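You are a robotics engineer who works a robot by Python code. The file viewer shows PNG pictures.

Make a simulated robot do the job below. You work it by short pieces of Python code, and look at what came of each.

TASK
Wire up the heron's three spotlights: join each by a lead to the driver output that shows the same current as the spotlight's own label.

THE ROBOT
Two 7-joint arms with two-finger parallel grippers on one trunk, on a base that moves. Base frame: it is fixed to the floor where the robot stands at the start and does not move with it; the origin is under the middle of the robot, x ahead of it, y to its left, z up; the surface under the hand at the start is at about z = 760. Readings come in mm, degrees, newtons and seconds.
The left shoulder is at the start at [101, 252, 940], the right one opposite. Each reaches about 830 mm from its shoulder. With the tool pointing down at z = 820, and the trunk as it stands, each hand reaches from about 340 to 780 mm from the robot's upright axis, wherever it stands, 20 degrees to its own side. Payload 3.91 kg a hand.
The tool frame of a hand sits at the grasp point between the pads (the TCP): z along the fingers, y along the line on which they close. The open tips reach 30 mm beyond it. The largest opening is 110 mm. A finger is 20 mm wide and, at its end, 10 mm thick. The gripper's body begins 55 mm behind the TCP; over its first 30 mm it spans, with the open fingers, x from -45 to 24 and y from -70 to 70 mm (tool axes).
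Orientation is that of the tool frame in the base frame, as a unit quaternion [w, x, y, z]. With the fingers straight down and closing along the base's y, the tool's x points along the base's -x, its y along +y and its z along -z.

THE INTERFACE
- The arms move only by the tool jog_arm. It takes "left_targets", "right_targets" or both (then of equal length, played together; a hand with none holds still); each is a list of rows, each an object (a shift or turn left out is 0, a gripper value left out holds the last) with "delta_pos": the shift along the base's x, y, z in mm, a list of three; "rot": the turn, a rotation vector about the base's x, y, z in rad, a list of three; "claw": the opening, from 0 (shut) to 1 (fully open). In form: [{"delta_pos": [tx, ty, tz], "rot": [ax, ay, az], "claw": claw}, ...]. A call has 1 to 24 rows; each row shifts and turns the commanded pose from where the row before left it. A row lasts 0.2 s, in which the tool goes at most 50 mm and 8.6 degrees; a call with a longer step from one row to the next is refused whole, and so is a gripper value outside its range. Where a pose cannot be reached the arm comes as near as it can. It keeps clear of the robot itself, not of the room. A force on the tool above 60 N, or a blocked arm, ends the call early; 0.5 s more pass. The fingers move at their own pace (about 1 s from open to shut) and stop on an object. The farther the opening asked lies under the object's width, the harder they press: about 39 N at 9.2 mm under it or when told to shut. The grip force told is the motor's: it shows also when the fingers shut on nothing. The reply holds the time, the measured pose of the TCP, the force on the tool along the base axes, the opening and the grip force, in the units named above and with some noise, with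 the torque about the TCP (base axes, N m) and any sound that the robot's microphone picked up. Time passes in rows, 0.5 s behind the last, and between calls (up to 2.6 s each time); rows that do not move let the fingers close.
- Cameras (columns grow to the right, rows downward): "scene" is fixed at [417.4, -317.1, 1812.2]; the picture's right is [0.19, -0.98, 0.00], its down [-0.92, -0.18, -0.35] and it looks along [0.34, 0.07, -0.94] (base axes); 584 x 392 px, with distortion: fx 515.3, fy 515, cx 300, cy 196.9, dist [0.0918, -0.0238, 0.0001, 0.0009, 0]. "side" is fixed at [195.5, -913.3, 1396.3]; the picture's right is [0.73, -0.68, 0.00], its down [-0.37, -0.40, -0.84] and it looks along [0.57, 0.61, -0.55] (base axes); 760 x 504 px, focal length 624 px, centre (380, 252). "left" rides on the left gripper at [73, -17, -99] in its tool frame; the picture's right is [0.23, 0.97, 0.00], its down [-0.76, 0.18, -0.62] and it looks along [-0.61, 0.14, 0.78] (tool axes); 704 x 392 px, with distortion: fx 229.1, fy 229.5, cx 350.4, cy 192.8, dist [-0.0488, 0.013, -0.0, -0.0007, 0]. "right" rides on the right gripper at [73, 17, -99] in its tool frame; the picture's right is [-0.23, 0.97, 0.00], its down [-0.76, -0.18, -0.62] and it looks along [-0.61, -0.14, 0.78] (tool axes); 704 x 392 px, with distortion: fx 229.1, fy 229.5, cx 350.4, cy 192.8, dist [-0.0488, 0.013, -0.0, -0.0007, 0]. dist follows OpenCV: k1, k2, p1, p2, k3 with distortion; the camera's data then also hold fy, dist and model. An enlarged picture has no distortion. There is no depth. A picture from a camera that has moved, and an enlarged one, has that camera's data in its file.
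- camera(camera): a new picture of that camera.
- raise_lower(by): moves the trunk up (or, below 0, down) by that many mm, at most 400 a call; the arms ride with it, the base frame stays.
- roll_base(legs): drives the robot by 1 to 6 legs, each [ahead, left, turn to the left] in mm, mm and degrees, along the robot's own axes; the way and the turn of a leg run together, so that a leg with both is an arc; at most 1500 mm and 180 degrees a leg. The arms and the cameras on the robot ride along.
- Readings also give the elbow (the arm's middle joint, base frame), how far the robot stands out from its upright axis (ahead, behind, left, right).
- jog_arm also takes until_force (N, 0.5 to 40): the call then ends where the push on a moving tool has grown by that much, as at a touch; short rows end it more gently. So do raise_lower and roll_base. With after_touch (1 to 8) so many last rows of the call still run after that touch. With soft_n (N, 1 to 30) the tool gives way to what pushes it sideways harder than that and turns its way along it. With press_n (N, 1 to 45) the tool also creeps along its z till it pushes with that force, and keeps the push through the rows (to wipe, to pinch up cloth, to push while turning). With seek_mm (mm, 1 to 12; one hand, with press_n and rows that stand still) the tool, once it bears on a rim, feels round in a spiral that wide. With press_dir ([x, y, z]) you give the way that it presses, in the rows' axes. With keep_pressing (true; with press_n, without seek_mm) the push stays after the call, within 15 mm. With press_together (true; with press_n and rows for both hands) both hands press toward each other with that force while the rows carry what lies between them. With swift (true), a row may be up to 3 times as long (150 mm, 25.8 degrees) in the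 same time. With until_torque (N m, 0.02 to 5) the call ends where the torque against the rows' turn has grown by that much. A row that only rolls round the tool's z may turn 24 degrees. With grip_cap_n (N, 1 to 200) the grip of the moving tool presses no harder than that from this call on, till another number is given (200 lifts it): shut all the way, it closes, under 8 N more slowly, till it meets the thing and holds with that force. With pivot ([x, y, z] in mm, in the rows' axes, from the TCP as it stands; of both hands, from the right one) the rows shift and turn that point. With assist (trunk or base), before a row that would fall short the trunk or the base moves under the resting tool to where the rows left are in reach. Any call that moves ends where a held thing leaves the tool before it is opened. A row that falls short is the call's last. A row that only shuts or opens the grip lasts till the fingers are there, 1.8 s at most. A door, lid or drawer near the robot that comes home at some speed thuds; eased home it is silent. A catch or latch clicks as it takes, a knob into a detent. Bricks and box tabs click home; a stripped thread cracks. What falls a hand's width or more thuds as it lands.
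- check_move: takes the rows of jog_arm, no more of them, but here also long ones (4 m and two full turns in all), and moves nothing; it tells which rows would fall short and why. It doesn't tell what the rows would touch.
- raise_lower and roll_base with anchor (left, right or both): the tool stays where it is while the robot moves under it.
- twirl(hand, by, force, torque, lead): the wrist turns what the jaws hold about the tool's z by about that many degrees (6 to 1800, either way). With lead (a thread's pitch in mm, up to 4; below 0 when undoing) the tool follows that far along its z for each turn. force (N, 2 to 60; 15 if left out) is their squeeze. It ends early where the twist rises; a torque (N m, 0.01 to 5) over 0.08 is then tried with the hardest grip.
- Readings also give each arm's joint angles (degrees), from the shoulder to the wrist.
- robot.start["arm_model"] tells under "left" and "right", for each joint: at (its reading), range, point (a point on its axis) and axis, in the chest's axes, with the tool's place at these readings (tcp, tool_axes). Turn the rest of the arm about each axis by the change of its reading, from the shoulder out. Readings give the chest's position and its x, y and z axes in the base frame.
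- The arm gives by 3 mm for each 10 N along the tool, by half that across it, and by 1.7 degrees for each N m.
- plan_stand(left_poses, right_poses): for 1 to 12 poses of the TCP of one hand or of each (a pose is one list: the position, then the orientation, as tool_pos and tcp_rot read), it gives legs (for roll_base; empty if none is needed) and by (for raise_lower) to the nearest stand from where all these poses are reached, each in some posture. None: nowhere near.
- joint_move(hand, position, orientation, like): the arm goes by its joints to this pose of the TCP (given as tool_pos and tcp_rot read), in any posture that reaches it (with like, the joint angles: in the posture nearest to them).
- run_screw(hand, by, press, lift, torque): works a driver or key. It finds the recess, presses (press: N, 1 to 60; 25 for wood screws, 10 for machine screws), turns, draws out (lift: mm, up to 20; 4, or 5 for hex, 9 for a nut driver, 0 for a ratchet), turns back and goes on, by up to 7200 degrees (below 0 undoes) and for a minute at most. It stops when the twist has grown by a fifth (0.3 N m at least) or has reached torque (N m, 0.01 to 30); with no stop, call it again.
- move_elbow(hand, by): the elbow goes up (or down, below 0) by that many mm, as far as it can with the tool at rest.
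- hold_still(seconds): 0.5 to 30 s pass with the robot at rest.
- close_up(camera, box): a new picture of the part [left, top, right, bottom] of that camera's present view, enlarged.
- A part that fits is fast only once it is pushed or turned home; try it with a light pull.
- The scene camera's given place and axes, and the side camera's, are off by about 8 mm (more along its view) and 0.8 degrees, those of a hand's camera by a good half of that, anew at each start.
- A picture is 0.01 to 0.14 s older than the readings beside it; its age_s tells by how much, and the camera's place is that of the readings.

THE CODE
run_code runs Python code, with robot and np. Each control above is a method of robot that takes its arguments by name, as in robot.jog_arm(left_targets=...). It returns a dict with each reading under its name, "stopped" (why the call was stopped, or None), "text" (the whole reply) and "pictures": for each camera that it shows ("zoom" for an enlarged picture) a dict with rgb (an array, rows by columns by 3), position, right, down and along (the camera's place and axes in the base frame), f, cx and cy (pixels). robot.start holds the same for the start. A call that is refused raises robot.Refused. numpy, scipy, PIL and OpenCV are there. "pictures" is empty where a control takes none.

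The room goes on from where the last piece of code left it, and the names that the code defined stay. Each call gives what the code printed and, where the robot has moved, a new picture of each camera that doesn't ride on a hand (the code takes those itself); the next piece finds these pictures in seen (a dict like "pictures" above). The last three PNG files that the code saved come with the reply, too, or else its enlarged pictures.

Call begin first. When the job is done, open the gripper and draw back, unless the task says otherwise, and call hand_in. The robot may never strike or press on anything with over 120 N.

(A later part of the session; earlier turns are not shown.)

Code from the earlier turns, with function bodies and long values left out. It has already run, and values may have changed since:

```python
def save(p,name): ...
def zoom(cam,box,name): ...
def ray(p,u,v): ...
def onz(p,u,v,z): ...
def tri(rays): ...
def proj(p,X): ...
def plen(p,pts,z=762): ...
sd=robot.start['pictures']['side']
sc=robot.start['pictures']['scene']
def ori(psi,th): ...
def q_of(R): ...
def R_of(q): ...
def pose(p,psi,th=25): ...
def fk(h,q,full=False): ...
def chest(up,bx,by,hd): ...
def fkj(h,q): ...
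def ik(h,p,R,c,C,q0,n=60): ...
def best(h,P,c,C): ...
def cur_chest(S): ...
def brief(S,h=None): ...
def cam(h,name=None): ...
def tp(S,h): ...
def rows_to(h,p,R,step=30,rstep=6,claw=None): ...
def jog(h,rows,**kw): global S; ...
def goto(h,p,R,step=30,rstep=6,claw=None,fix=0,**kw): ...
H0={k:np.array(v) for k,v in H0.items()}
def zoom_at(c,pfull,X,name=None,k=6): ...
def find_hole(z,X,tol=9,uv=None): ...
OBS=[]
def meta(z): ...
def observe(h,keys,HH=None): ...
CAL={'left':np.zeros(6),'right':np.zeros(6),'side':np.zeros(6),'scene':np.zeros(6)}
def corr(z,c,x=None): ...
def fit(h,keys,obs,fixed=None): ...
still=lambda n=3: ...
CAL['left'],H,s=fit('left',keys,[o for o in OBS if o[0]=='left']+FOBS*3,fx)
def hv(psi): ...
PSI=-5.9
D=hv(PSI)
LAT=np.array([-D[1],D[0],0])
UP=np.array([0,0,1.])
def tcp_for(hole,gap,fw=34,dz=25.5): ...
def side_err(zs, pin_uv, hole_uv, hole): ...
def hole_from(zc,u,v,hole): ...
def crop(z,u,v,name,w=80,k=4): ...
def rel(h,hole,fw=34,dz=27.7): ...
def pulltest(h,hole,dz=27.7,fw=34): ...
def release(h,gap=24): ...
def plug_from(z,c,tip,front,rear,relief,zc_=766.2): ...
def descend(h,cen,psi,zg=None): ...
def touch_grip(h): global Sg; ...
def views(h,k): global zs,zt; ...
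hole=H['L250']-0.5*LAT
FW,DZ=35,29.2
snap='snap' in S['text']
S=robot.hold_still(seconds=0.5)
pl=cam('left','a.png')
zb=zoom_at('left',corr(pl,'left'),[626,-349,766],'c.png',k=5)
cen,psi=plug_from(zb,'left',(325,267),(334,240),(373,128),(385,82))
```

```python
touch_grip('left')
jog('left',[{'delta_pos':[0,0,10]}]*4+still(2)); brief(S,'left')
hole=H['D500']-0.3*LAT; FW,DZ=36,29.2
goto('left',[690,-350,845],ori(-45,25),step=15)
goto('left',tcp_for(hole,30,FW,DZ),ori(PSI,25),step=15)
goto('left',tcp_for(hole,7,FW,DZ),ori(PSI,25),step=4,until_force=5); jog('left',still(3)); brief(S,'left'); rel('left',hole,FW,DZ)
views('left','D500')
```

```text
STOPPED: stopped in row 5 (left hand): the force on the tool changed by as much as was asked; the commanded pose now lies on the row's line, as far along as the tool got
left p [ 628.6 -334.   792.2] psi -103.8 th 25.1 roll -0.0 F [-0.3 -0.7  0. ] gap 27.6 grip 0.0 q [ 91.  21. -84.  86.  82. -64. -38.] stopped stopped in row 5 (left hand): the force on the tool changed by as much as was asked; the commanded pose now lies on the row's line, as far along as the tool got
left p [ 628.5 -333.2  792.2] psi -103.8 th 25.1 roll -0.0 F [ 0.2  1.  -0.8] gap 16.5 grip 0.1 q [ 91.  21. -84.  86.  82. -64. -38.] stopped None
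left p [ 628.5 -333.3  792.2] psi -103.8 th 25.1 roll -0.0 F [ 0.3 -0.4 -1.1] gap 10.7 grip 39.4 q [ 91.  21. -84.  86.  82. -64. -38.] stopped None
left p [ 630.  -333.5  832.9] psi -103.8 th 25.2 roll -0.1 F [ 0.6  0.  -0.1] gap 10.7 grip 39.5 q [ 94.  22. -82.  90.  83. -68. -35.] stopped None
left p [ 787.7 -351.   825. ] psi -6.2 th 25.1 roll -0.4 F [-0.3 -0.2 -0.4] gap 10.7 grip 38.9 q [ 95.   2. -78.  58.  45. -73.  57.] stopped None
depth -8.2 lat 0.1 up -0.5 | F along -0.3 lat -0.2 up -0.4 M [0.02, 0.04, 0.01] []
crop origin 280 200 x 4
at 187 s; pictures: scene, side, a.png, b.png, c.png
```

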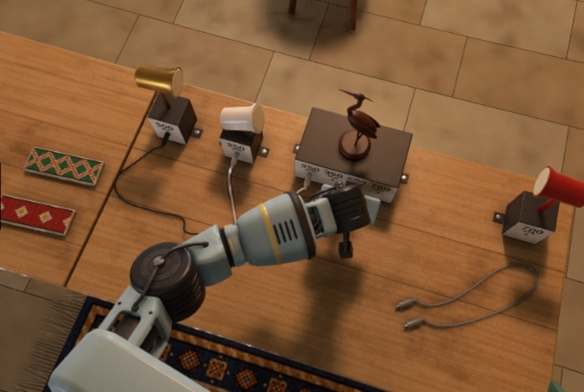

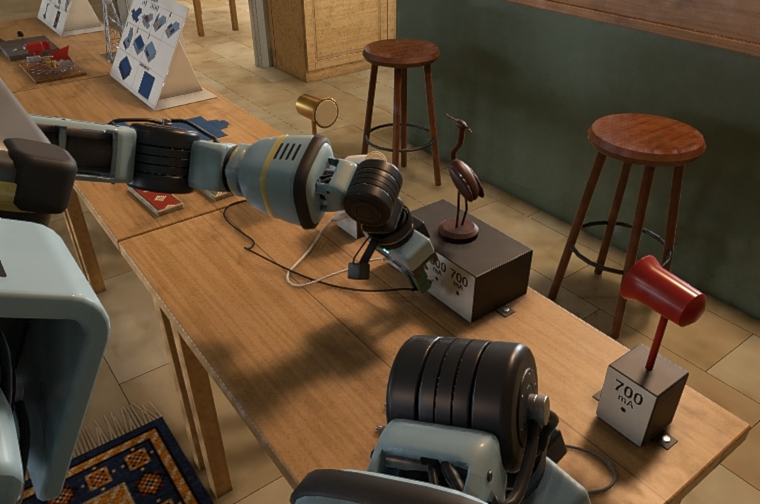

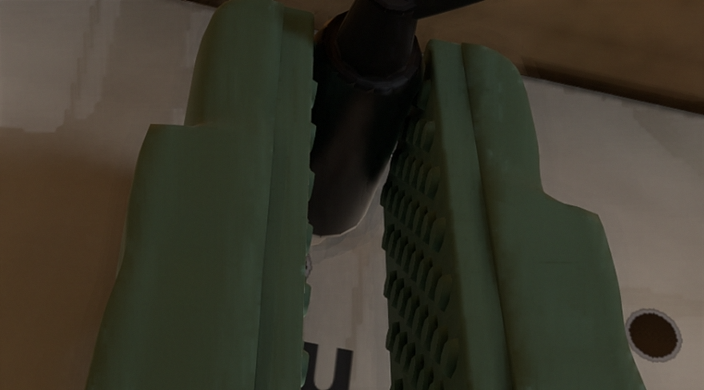

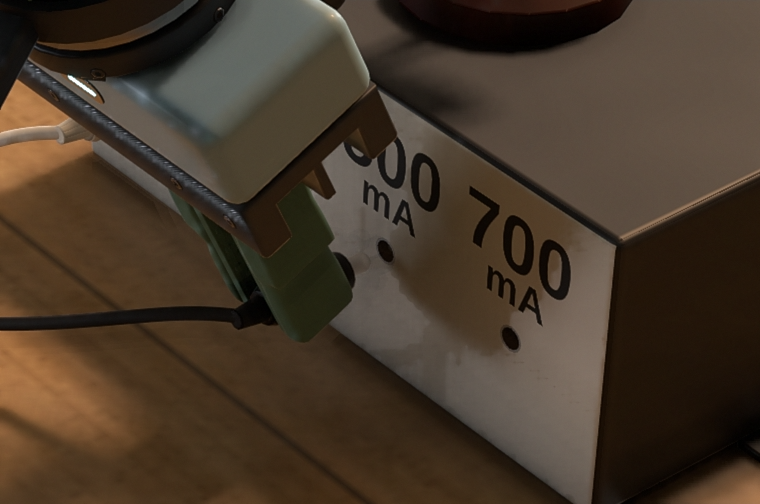

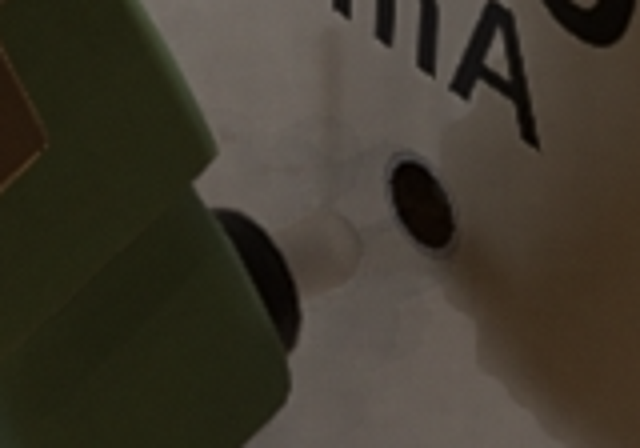

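```python
jog('left',[{'delta_pos':(-1.3*LAT+0.9*UP).tolist()}]+still(3)); rel('left',hole,FW,DZ)
jog('left',[{'delta_pos':(1.0*D).tolist()}]*20,until_force=6); rel('left',hole,FW,DZ)
views('left','D500')
```

```text
depth -7.8 lat -0.8 up 0.4 | F along -0.4 lat 0.9 up -0.1 M [-0.03, 0.03, -0.01] []
STOPPED: stopped in row 14 (left hand): the force on the tool changed by as much as was asked; the commanded pose now lies on the row's line, as far along as the tool got
depth 1.6 lat -0.2 up 0.1 | F along -0.3 lat 0.1 up -1.0 M [0.0, 0.08, -0.02] []
crop origin 280 200 x 4
at 191 s; pictures: scene, side, a.png, b.png, c.png
```

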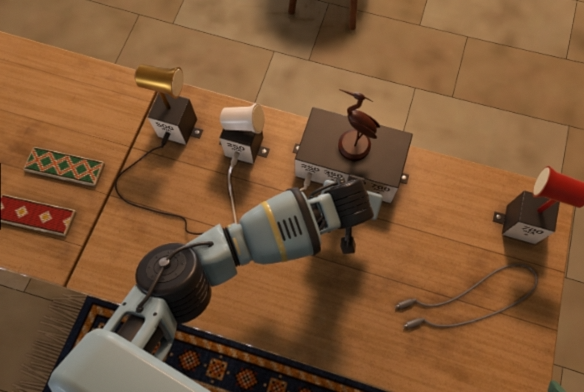

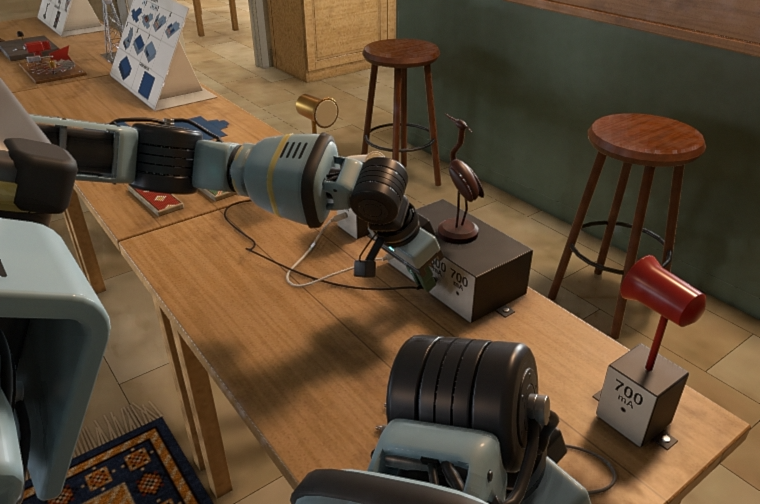

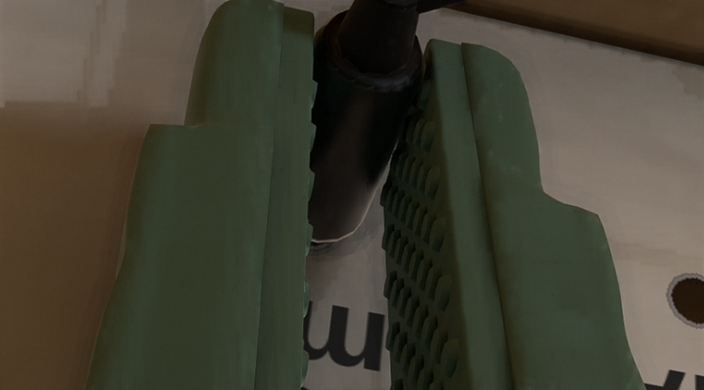

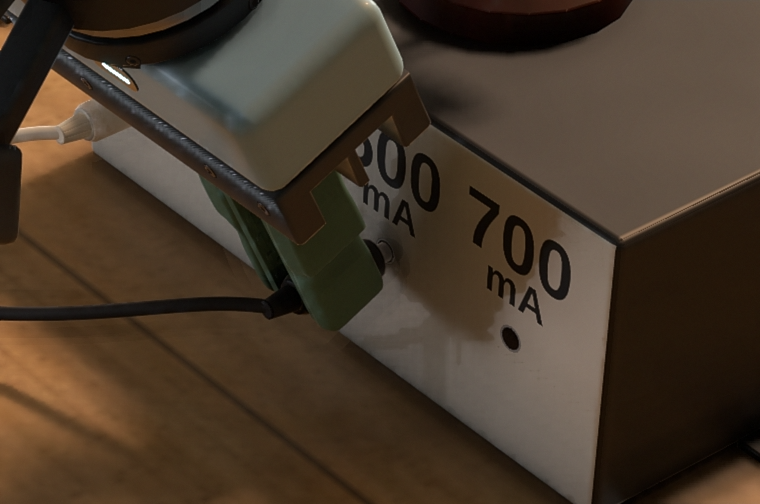

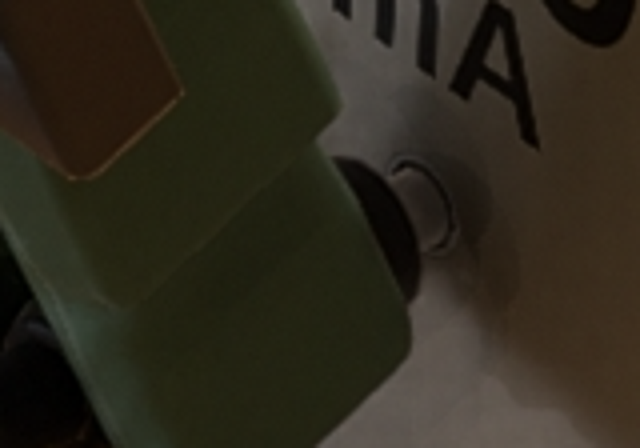

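```python
jog('left',[{'delta_pos':(1.0*UP).tolist()}]+still(3)); rel('left',hole,FW,DZ)
jog('left',[{'delta_pos':(1.0*D).tolist()}]*18,until_force=15); rel('left',hole,FW,DZ)
snap='snap' in S['text']
if snap: pulltest('left',hole,DZ,FW)
views('left','D500')
```

```text
depth 1.6 lat -0.1 up 0.2 | F along 0.8 lat -2.1 up -3.5 M [-0.03, 0.02, -0.13] []
STOPPED: stopped in row 14 (left hand): the force on the tool changed by as much as was asked; the commanded pose now lies on the row's line, as far along as the tool got
depth 7.3 lat -0.5 up 0.3 | F along -2.5 lat 0.3 up 0.0 M [0.0, 0.18, -0.02] ['heard: snap']
depth 6.9 lat -0.6 up -0.1 | F along -3.1 lat -3.3 up -1.3 M [-0.01, 0.13, -0.05] []
depth 6.9 lat -0.6 up -0.1 | F along -1.4 lat -1.1 up -1.5 M [-0.05, 0.11, -0.05] []
depth 6.8 lat -0.6 up -0.2 | F along 0.6 lat -3.8 up -0.4 M [-0.06, 0.07, -0.08] []
depth 6.8 lat -0.6 up -0.2 | F along 1.0 lat -2.7 up -0.9 M [-0.08, 0.04, -0.08] []
depth 6.8 lat -0.5 up -0.2 | F along 2.0 lat -2.2 up -2.0 M [-0.08, 0.01, -0.07] []
depth 7.2 lat -0.9 up 1.4 | F along 6.6 lat -4.8 up -2.8 M [-0.09, -0.07, -0.12] []
depth 7.2 lat -1.0 up 1.4 | F along 3.5 lat -2.8 up -3.2 M [-0.11, 0.01, -0.11] []
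depth 7.3 lat -1.0 up 1.5 | F along 0.9 lat -2.6 up -2.0 M [-0.07, 0.04, -0.16] []
depth 7.3 lat -1.0 up 1.6 | F along -1.5 lat -2.9 up -2.5 M [-0.06, 0.11, -0.11] []
depth 7.4 lat -1.1 up 1.7 | F along -4.3 lat -0.9 up -0.3 M [-0.01, 0.13, -0.06] []
crop origin 280 200 x 4
at 204 s; pictures: scene, side, a.png, b.png, c.png
```

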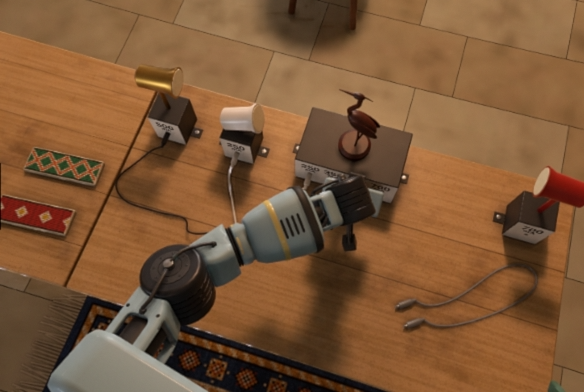

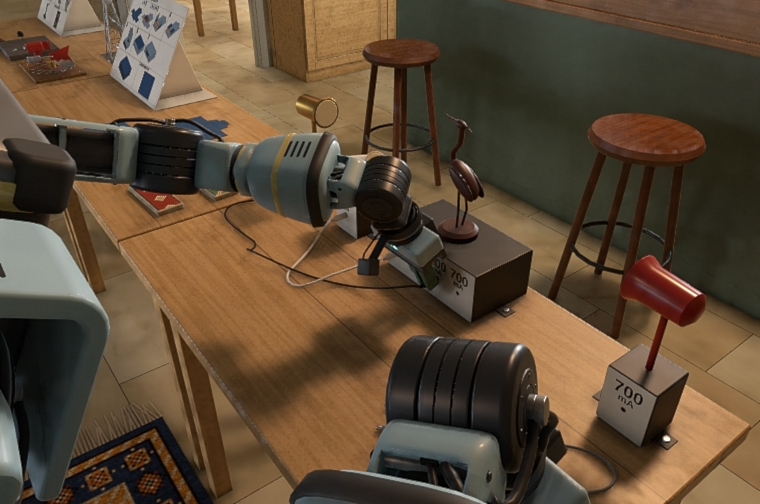

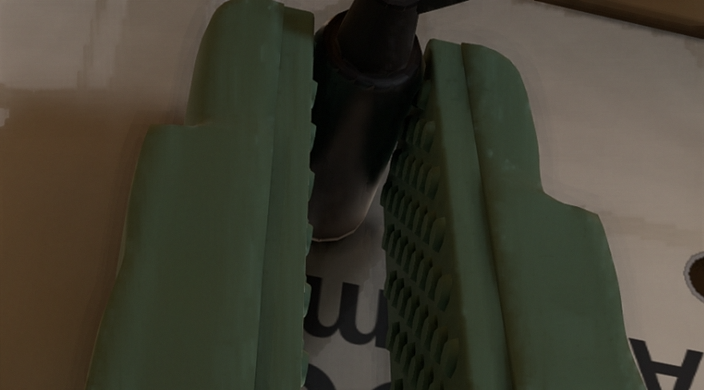

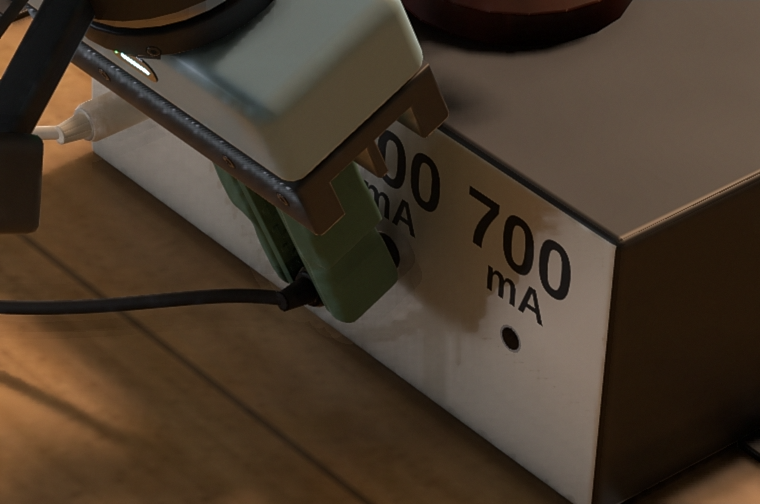

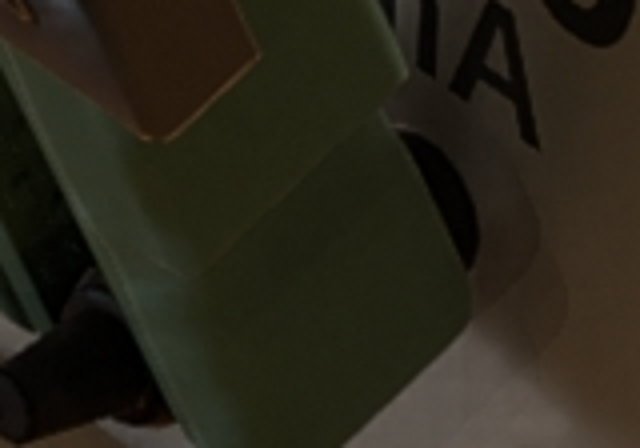

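```python
jog('left',[{'delta_pos':(-1.8*D-0.6*LAT-0.5*UP).tolist()}]+still(3)); rel('left',hole,FW,DZ)
release('left')
zs=zoom_at('side',sd,H0['D500'],'b.png')
goto('left',[640,-60,960],ori(-6,25),claw=1.0); brief(S,'left')
H['L700']=H['D700']+ (H0['L700']-H0['D700'])*np.array([1,0.99,0]); print(H['L700'])
for p,psi,th in [([620,-680,920],-6,25),([710,-700,860],-6,25),([690,-660,880],-30,25),([660,-560,900],10,30),([740,-420,870],-6,25),([720,-460,890],25,25),([680,-400,880],-20,35)]:
    if not goto('right',p,ori(psi,th)): break
    S=robot.hold_still(seconds=0.5); brief(S,'right'); pr=observe('right',['D350','D700','L700'],H)
save(pr,'a.png')
```

```text
depth 7.2 lat -1.0 up 1.5 | F along 0.7 lat -2.9 up -0.4 M [-0.06, 0.02, -0.07] []
left p [ 802.4 -353.2  826.9] psi -6.1 th 25.1 roll -0.3 F [-0.5  0.4  0.2] gap 24.5 grip 0.0 q [ 96.  -0. -76.  52.  45. -72.  54.] stopped None
left p [ 744.7 -347.8  881.5] psi -6.1 th 25.1 roll -0.3 F [ 0.1  0.4 -0.6] gap 24.5 grip 0.1 q [ 97.   8. -76.  76.  46. -85.  64.] stopped None
left p [641.3 -59.3 960.8] psi -5.7 th 25.0 roll 0.2 F [-1.   0.8  0.5] gap 110.1 grip 0.0 q [ 92.  61. -62. 127.  62. -90.  60.] stopped None
[ 794.71 -707.32  796.44]
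right p [ 620.  -679.2  920.5] psi -6.0 th 25.0 roll 0.0 F [ 0.1  0.3 -1. ] gap 109.9 grip 0.0 q [-24. 126.  31. 115.  75. -44.  63.] stopped None
[('D350', np.float64(6.2), np.float64(9.1), np.float64(4.6)), ('D700', np.float64(6.5), np.float64(8.1), np.float64(4.7)), ('L700', np.float64(6.9), np.float64(6.5), np.float64(5.3))]
right p [ 709.  -700.   859.9] psi -6.0 th 25.0 roll 0.0 F [ 0.2 -0.3  0.2] gap 109.9 grip 0.1 q [-42. 137.  36.  90.  86. -34.  50.] stopped None
[]
right p [ 690.7 -659.6  880.7] psi -30.0 th 24.9 roll -0.0 F [-0.4 -0.2 -0.5] gap 109.9 grip 0.1 q [-43. 139.  45.  97.  74. -53.  88.] stopped None
[('L700', np.float64(7.1), np.float64(6.4), np.float64(4.8))]
right p [ 657.6 -559.5  899.7] psi 10.2 th 30.1 roll -0.2 F [0.4 0.3 0. ] gap 109.9 grip 0.1 q [-39. 138.  44. 112.  64. -40.  68.] stopped None
[('D350', np.float64(7.2), np.float64(6.8), np.float64(4.7)), ('L700', np.float64(8.3), np.float64(7.0), np.float64(5.4))]
right p [ 706.1 -481.5  882.2] psi 1.0 th 27.2 roll 0.1 F [ 0.4  0.  -0.4] gap 109.9 grip 0.1 q [-67. 147.  80.  98.  60. -66.  67.] stopped None
[('D350', np.float64(8.5), np.float64(7.2), np.float64(4.9)), ('D700', np.float64(8.8), np.float64(6.6), np.float64(5.2)), ('L700', np.float64(9.0), np.float64(7.2), np.float64(4.8))]
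right p [ 712.9 -471.1  886.6] psi 15.4 th 26.1 roll 0.1 F [-0.1 -0.1  0.1] gap 109.9 grip 0.1 q [-66. 147.  80.  96.  67. -60.  48.] stopped None
[('D700', np.float64(8.2), np.float64(6.4), np.float64(5.0)), ('L700', np.float64(8.9), np.float64(8.6), np.float64(4.9))]
right p [ 711.6 -471.5  888.8] psi 15.0 th 26.2 roll 0.2 F [-0.7 -0.8  0.3] gap 109.9 grip 0.0 q [-66. 147.  80.  96.  66. -60.  50.] stopped None
[('D700', np.float64(8.8), np.float64(6.4), np.float64(5.0))]
at 223 s; pictures: scene, side, b.png, a.png
```

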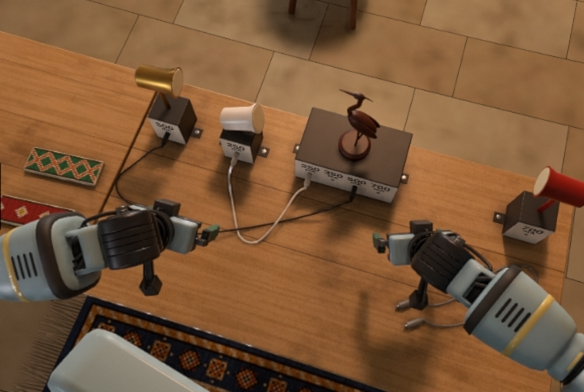

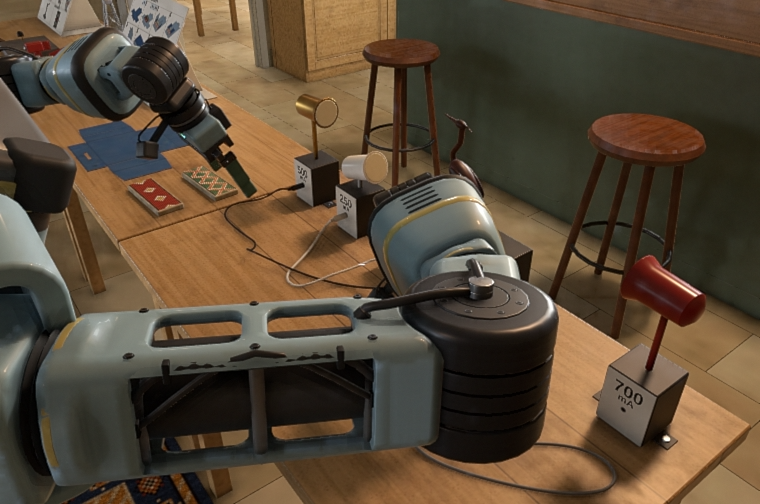

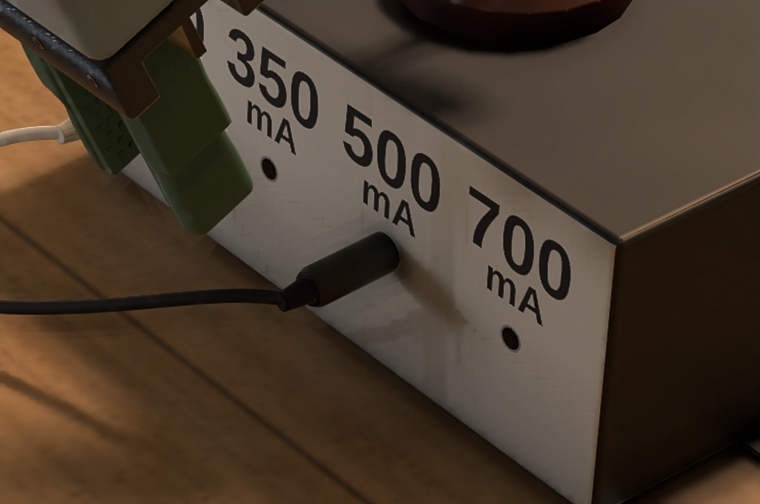

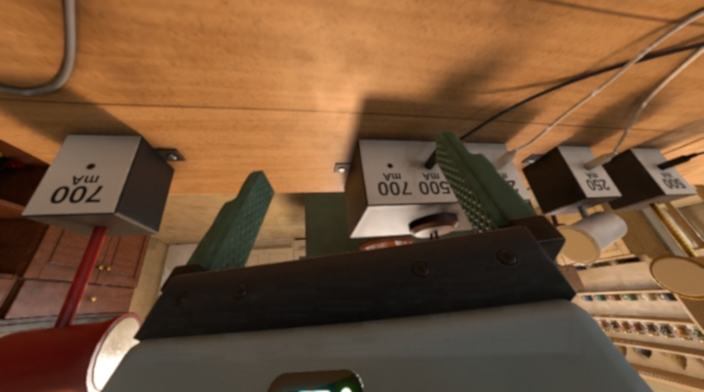

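```python
goto('right',[600,-600,960],ori(0,25))
goto('right',[520,-680,1020],ori(0,25)); brief(S,'right')
c,C=cur_chest(S)
P=pose([540,-660,1020],0,25)
for s_ in ([90,70,-60,120,70,-70,45],[110,60,-80,120,70,-80,60]):
    q,e,m,el=ik('right',P[:3],R_of(P[3:]).as_matrix(),c,C,s_,n=15); print(q,e,el)
    q0=np.array(S['right_joint angles'])
    print(np.array([C@fkj('right',q0+(q-q0)*t)[0]+c for t in np.linspace(0,1,6)]).round())
```

```text
right p [ 521.1 -679.9 1019.5] psi 0.1 th 25.2 roll -0.2 F [ 0.4  0.2 -0.3] gap 109.9 grip 0.0 q [-34.  98.  70. 133.  81. -76.  46.] stopped None
[ 99.75  75.55 -60.81 131.22  76.77 -85.74  47.83] 1.7275903248363294e-13 [ 241.42 -867.03 1123.11]
[[ 521. -680. 1019.]
 [ 508. -716. 1021.]
 [ 502. -728. 1015.]
 [ 509. -715. 1008.]
 [ 524. -687. 1009.]
 [ 540. -660. 1020.]]
[111.94  76.75 -74.36 131.22  77.94 -82.45  48.57] 4.4085239602027964e-13 [ 237.91 -868.27 1140.09]
[[ 521. -680. 1019.]
 [ 509. -714. 1021.]
 [ 504. -724. 1014.]
 [ 511. -709. 1007.]
 [ 526. -681. 1008.]
 [ 540. -660. 1020.]]
at 226 s; pictures: scene, side
```

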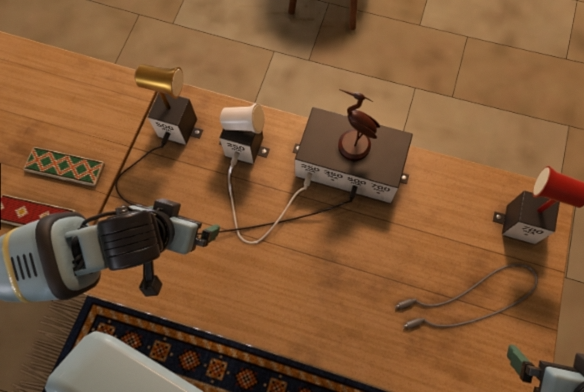

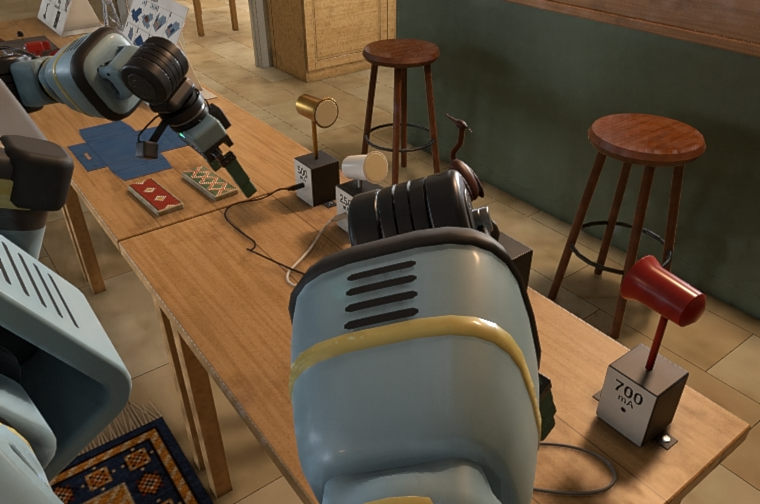

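```python
S=robot.joint_move(hand='right',position=P[:3],orientation=P[3:],like=[100,75,-61,131,77,-86,48]); brief(S,'right')
_fh=find_hole
find_hole=lambda z,X,tol=13,uv=None:_fh(z,X,tol,uv)
for p,psi,th in [([640,-640,920],-6,25),([710,-700,860],-6,25),([690,-660,880],-30,25),([680,-560,900],10,30),([740,-420,870],-6,25),([720,-460,890],25,25),([690,-400,880],-20,35)]:
    if not goto('right',p,ori(psi,th)): break
    S=robot.hold_still(seconds=0.5); brief(S,'right'); pr=observe('right',['D350','D700','L700'],H)
    if np.linalg.norm(tp(S,'right')[0]-p)>8: print('short'); break
save(pr,'a.png')
jog('right',[{'claw':28/110}]+still(3)); brief(S,'right')
ztr=zoom('right',[295,115,412,180],'b.png'); Str=S
```

```text
right p [ 540.2 -661.  1019.9] psi -0.1 th 25.0 roll 0.1 F [-0.1  0.9  1.2] gap 109.9 grip 0.1 q [ 97.  75. -57. 131.  77. -87.  47.] stopped None
right p [ 640.2 -639.4  919.3] psi -5.8 th 25.0 roll -0.2 F [ 0.1 -0.6  0.8] gap 109.9 grip 0.0 q [ 91.  58. -66. 113.  59. -81.  52.] stopped None
[('D350', np.float64(8.8), np.float64(8.7), np.float64(4.6)), ('D700', np.float64(8.9), np.float64(8.0), np.float64(4.9)), ('L700', np.float64(9.1), np.float64(6.5), np.float64(5.2))]
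right p [ 710.3 -698.8  860.6] psi -6.2 th 25.2 roll 0.1 F [ 0.1  0.  -1.3] gap 109.9 grip 0.0 q [ 88.  52. -66.  90.  58. -70.  37.] stopped None
[('L700', np.float64(8.4), np.float64(6.5), np.float64(5.5))]
right p [ 689.8 -660.5  880.7] psi -30.0 th 25.0 roll 0.0 F [0.5 1.  0.6] gap 109.9 grip 0.0 q [ 89.  48. -67.  98.  49. -86.  69.] stopped None
[('L700', np.float64(9.0), np.float64(6.5), np.float64(4.9))]
right p [ 678.8 -560.2  899.7] psi 10.1 th 29.8 roll 0.2 F [-0.2 -0.3 -0.7] gap 109.9 grip 0.1 q [ 90.  48. -69. 108.  54. -73.  41.] stopped None
[('D350', np.float64(8.1), np.float64(6.6), np.float64(4.3)), ('L700', np.float64(8.3), np.float64(7.1), np.float64(5.4))]
right p [ 739.2 -419.6  868.6] psi -5.8 th 25.1 roll -0.3 F [ 1.  -0.1  0.6] gap 109.9 grip 0.1 q [ 94.  18. -74.  83.  46. -84.  61.] stopped None
[('D350', np.float64(8.3), np.float64(7.3), np.float64(5.1)), ('D700', np.float64(8.7), np.float64(6.6), np.float64(5.4)), ('L700', np.float64(9.3), np.float64(7.6), np.float64(4.2))]
right p [ 722.  -459.6  891.9] psi 24.5 th 25.2 roll 0.1 F [ 0.4 -0.3  0.3] gap 109.9 grip 0.0 q [ 95.  30. -71.  92.  60. -75.  27.] stopped None
[('D350', np.float64(5.9), np.float64(6.4), np.float64(4.1)), ('D700', np.float64(6.3), np.float64(6.5), np.float64(4.9))]
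right p [ 689.2 -399.1  880.4] psi -19.4 th 34.9 roll 0.1 F [-0.1  0.3  0.6] gap 109.9 grip 0.1 q [ 90.  17. -76.  98.  30. -97.  84.] stopped None
[('D350', np.float64(6.6), np.float64(7.6), np.float64(5.8)), ('D700', np.float64(6.8), np.float64(6.6), np.float64(5.7)), ('L700', np.float64(5.8), np.float64(6.9), np.float64(4.4))]
right p [ 689.2 -399.2  880.4] psi -19.4 th 34.9 roll 0.1 F [0.3 0.5 0.7] gap 28.0 grip 0.0 q [ 90.  17. -76.  98.  30. -97.  84.] stopped None
at 247 s; pictures: scene, side, a.png, b.png
```

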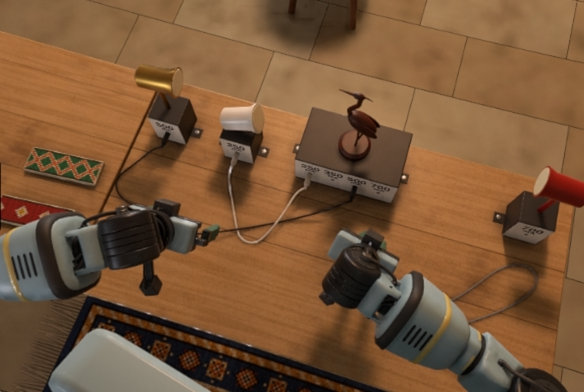

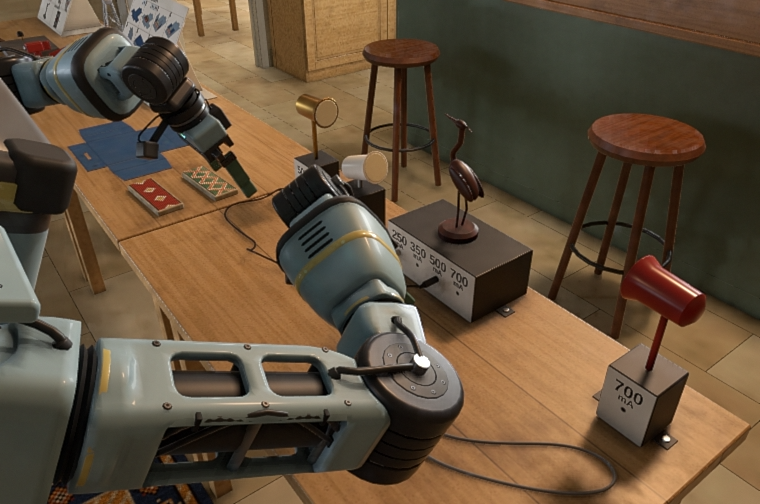

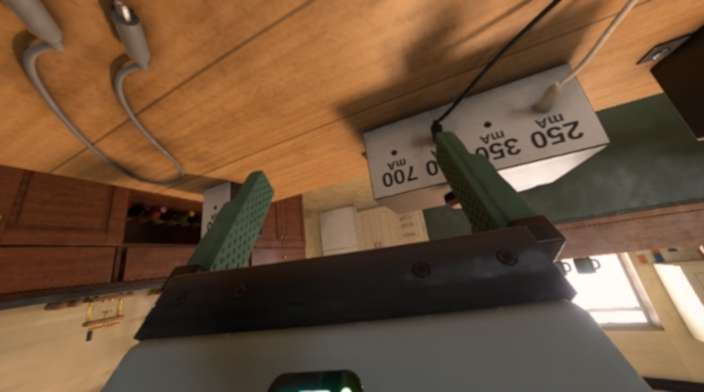

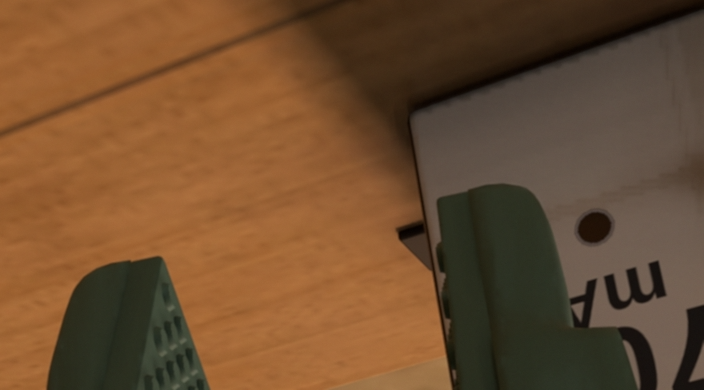

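```python
p,R=tp(Str,'right'); Mt=R.as_matrix().T; print('mount',Mt@(ztr['position']-p))
pm=ztr['position']-R.apply([72.6,17.3,-98.8]); p=(p+2*pm)/3
fx={'f1':p+R.apply([10,-14.33,30]),'f2':p+R.apply([10,14.33,30])}
FOBS=[('right','f1',meta(ztr),162,257),('right','f2',meta(ztr),438,199)]
H0['L700b']=H['L700']
CAL['right'],HR,s=fit('right',['D350','D700','L700'],[o for o in OBS if o[0]=='right']+FOBS*4,fx)
print((s.fun[:-6]*.4).reshape(-1,2).T); print(H['D350'],H['D700'])
rows=rows_to('right',[640,-535,850],ori(117,25)); print(len(rows)); print(robot.check_move(right_targets=rows[:24])['text'])
```

```text
mount [ 73.81  15.96 -97.05]
cal [ 1.2  -5.21 -1.32] [-0.45  0.07  0.13] sd [0.45 0.54 0.84] [0.23 0.14 0.07]
rms mm 0.8578921345454038 max 2.91577487147893
D350 [ 837.81 -307.    800.57] [0.96 0.6  0.99]
D700 [ 826.49 -406.49  801.25] [0.84 0.48 0.94]
L700 [ 795.44 -710.97  799.28] [1.15 0.51 1.05]
[[-1.76 -0.38 -0.61 -0.05  1.    0.68 -0.44 -0.26 -1.11 -0.09 -0.27  0.36  1.35  1.86  0.7   0.1   1.17 -0.07 -0.7   0.98  1.22  2.92 -1.31 -0.69
  -0.05 -0.07  0.07  0.36 -0.6   0.36 -0.6   0.36 -0.6   0.36 -0.6 ]
 [ 0.24  0.55  0.64  1.3   0.34  0.26 -1.19 -0.85 -1.49 -0.45 -0.41 -0.88 -1.17 -0.93 -1.07  0.11 -0.22 -1.16 -0.5  -0.1   0.33  0.02  0.74  1.23
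   1.36  1.88  1.08 -0.07  0.12 -0.07  0.12 -0.07  0.12 -0.07  0.12]]
[ 836.62 -305.8   796.85] [ 826.51 -404.48  796.44]
23
every row is in reach
at 247 s; pictures: scene, side
```

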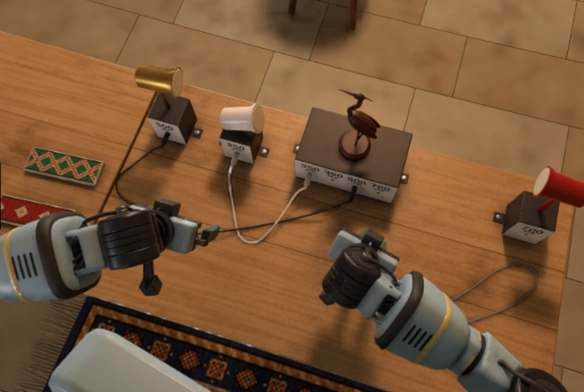

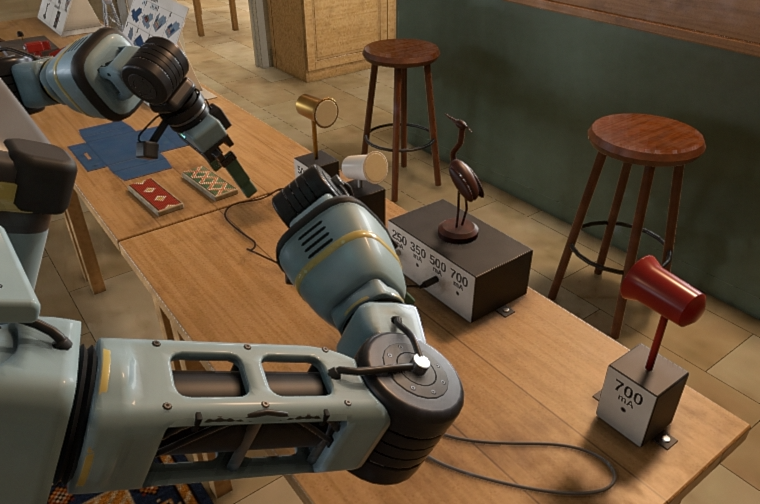

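```python
goto('right',[650,-480,900],ori(50,25))
goto('right',[628,-530,850],ori(117,25)); S=robot.hold_still(seconds=0.5); brief(S,'right')
pr=cam('right','a.png'); zb=zoom_at('right',corr(pr,'right'),[598,-500,766],'c.png',k=4.5)
```

```text
right p [ 630.1 -529.   850.9] psi 116.9 th 24.4 roll 0.1 F [-0.4  0.4  0.6] gap 28.0 grip 0.1 q [ 93.  40. -74.  84.  97. -86. -82.] stopped None
at 253 s; pictures: scene, side, a.png, c.png
```

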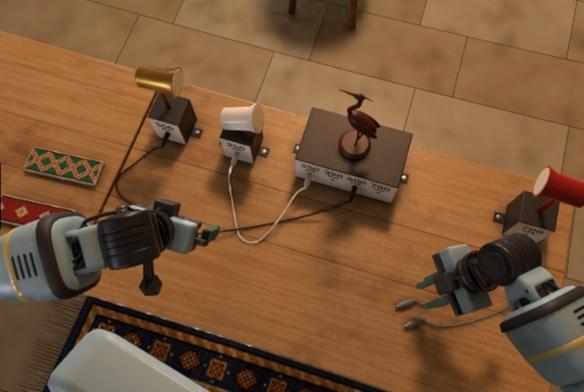

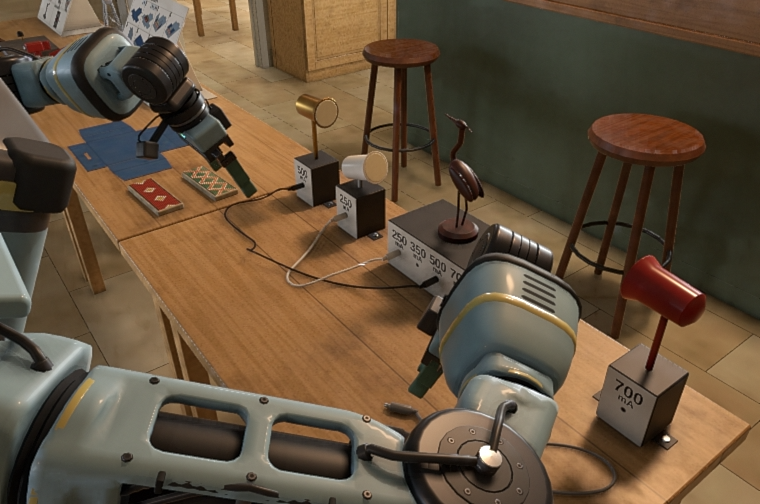

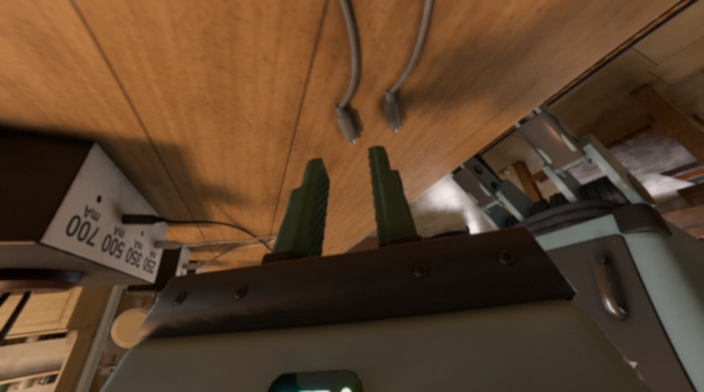

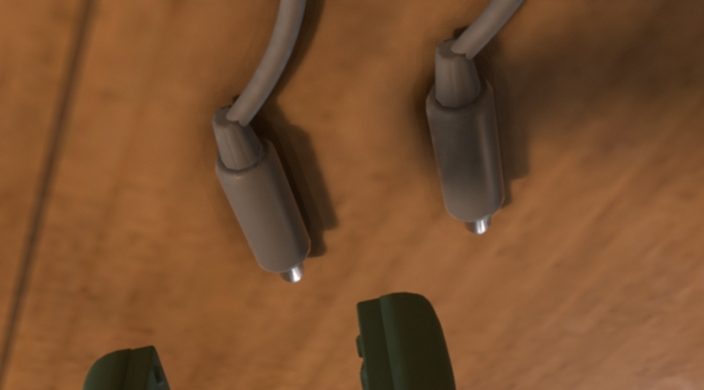

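```python
g2=plug_from(zb,'right',(479,225),(475,200),(460,94),(451,49))
cen,psi=plug_from(zb,'right',(293,274),(283,251),(246,159),(227,117))
descend('right',cen,psi,zg=794)
RB=[285,135,402,200]
zt=zoom('right',RB,'a.png')
```

```text
psi 120.8 centre [ 579.86 -515.98  766.2 ] s [ 35.44  27.73   0.   -10.03] off [-0.01 -0.04  0.2  -0.15]
psi 120.4 centre [ 614.04 -494.93  766.2 ] s [ 34.79  26.91   0.   -10.51] off [ 0.02 -0.07  0.16 -0.11]
right p [ 622.2 -510.   810.1] psi 120.5 th 25.5 roll 0.1 F [-0.7  0.6  0.4] gap 28.0 grip 0.1 q [ 90.  37. -76.  82.  95. -82. -86.] stopped None
right p [ 620.5 -505.9  793.7] psi 120.6 th 25.1 roll 0.1 F [-0.2  0.9 -1.1] gap 28.0 grip 0.0 q [ 89.  36. -77.  82.  94. -81. -86.] stopped None
target [ 620.47 -505.88  794.  ]
at 256 s; pictures: scene, side, a.png
```

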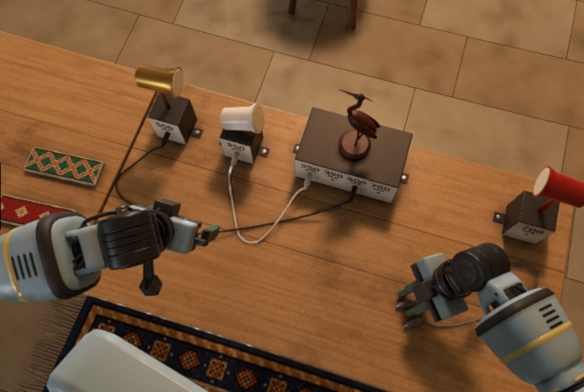

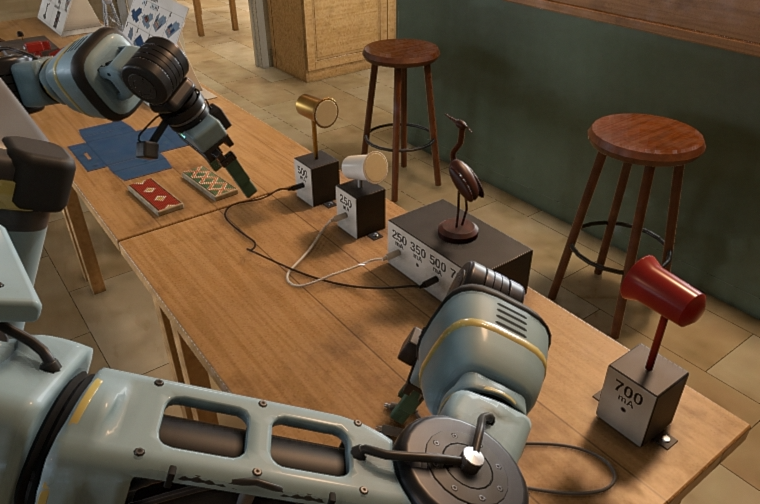

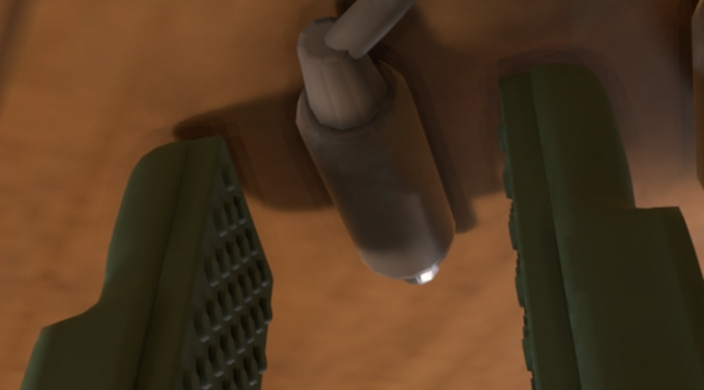

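```python
jog('right',[{'delta_pos':(-1.5*hv(psi)).tolist()}]+still(1))
jog('right',[{'delta_pos':[0,0,-0.5]}]*16,until_force=2.5); brief(S,'right')
jog('right',[{'delta_pos':[0,0,0.8],'claw':18/110}]+still(2)); brief(S,'right')
zt=zoom('right',RB,'a.png')
```

```text
STOPPED: stopped in row 7 (right hand): the force on the tool changed by as much as was asked; the commanded pose now lies on the row's line, as far along as the tool got
right p [ 620.8 -507.8  791.4] psi 120.6 th 25.1 roll 0.1 F [ 0.4  0.9 -0.8] gap 27.9 grip 0.1 q [ 89.  36. -77.  81.  94. -81. -86.] stopped stopped in row 7 (right hand): the force on the tool changed by as much as was asked; the commanded pose now lies on the row's line, as far along as the tool got
right p [ 621.3 -507.   792.6] psi 120.6 th 25.1 roll 0.1 F [ 0.2 -1.  -1. ] gap 17.9 grip 0.1 q [ 89.  36. -77.  81.  94. -81. -86.] stopped None
at 260 s; pictures: scene, side, a.png
```

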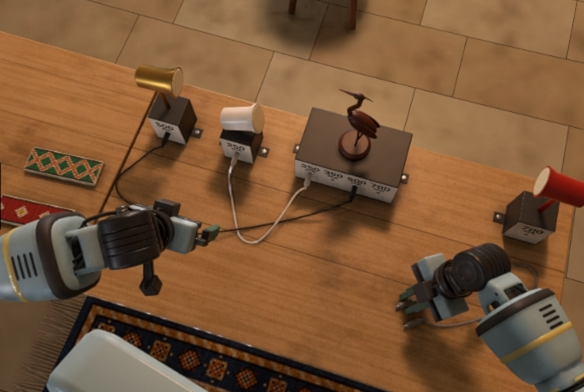

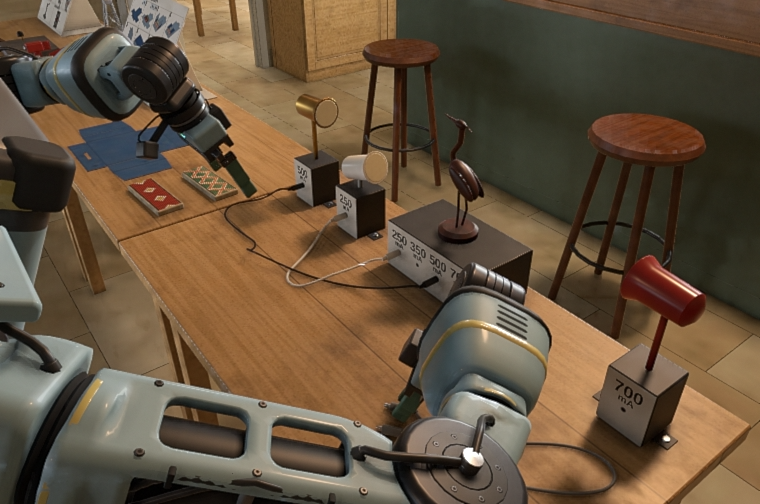

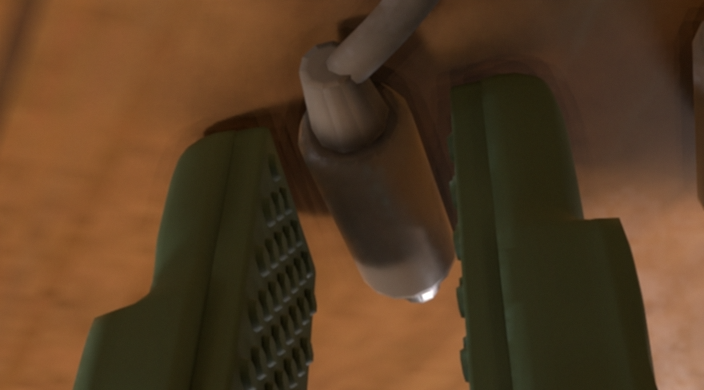

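```python
jog('right',[{'claw':0.0}]+still(3)); brief(S,'right')
jog('right',[{'delta_pos':[0,0,10]}]*4+still(1))
goto('right',[630,-570,960],ori(90,25),step=20)
goto('right',[610,-680,1040],ori(30,25),step=20); brief(S,'right')
zt=zoom('right',RB,'a.png'); pl=cam('left','b.png')
```

```text
right p [ 621.3 -507.   792.8] psi 120.6 th 25.1 roll 0.1 F [ 0.1 -0.4  0.9] gap 10.1 grip 39.1 q [ 89.  36. -77.  81.  94. -81. -86.] stopped None
right p [ 608.9 -679.1 1043.3] psi 30.2 th 24.7 roll 0.2 F [-0.4 -0.3  0.1] gap 10.1 grip 39.1 q [104.  69. -62. 109.  90. -82.   3.] stopped None
at 267 s; pictures: scene, side, a.png, b.png
```

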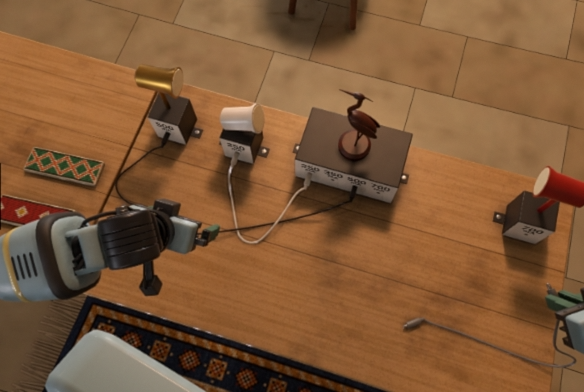

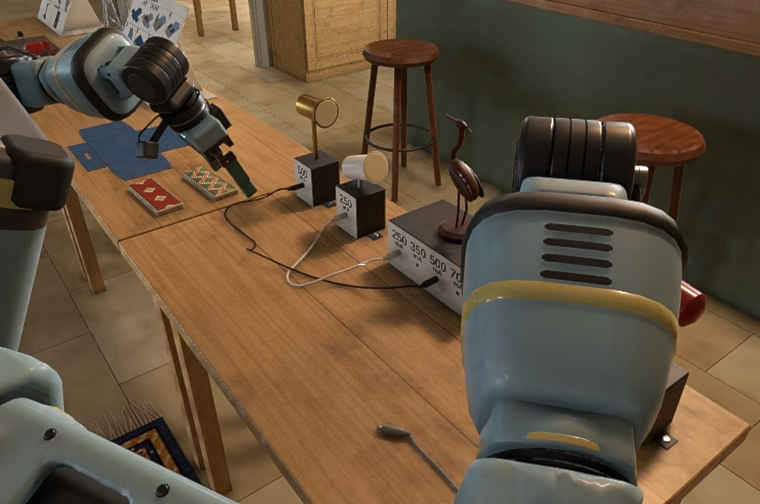

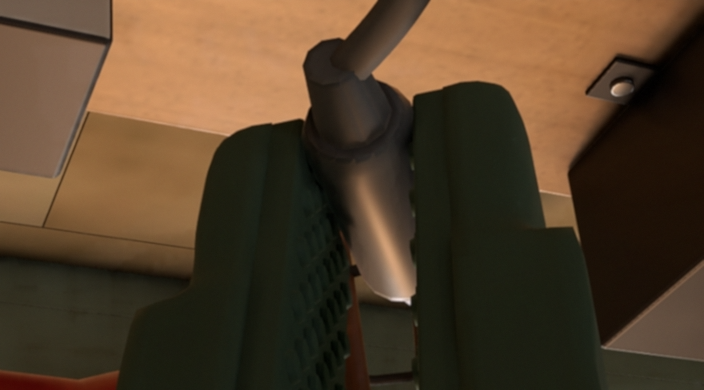

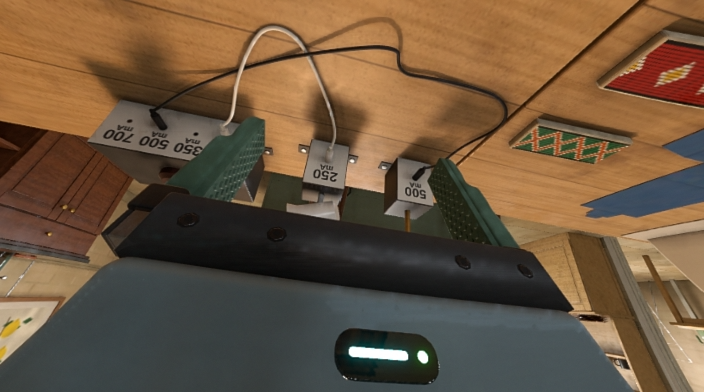

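```python
hole=HR['L700'].copy(); FW,DZ=35.5,26.5
goto('right',[650,-610,980],ori(PSI,25),step=20)
goto('right',[690,-670,870],ori(PSI,25),step=20)
goto('right',tcp_for(hole,25,FW,DZ)+9*LAT,ori(PSI,25),step=12); jog('right',still(3)); brief(S,'right'); rel('right',hole,FW,DZ)
RB2=[285,145,402,210]
zt=zoom('right',RB2,'a.png'); zc=corr(zt,'right'); f=find_hole(zc,hole,5); print(f,proj(zc,hole))
if f: hole_from(zc,f[1],f[2],hole)
zs=zoom_at('side',sd,H0['L700'],'b.png'); zz=zoom_at('scene',sc,H0['L700'],'c.png')
```

```text
right p [ 735.9 -696.8  825.8] psi -5.8 th 24.7 roll 0.1 F [-0.3 -0.2 -0.4] gap 10.1 grip 38.7 q [ 92.  48. -76.  80.  61. -62.  35.] stopped None
depth -25.2 lat 8.0 up 0.0 | F along -0.3 lat -0.2 up -0.4 M [-0.01, -0.03, 0.0] []
None [397.23 313.25]
at 273 s; pictures: scene, side, a.png, b.png, c.png
```

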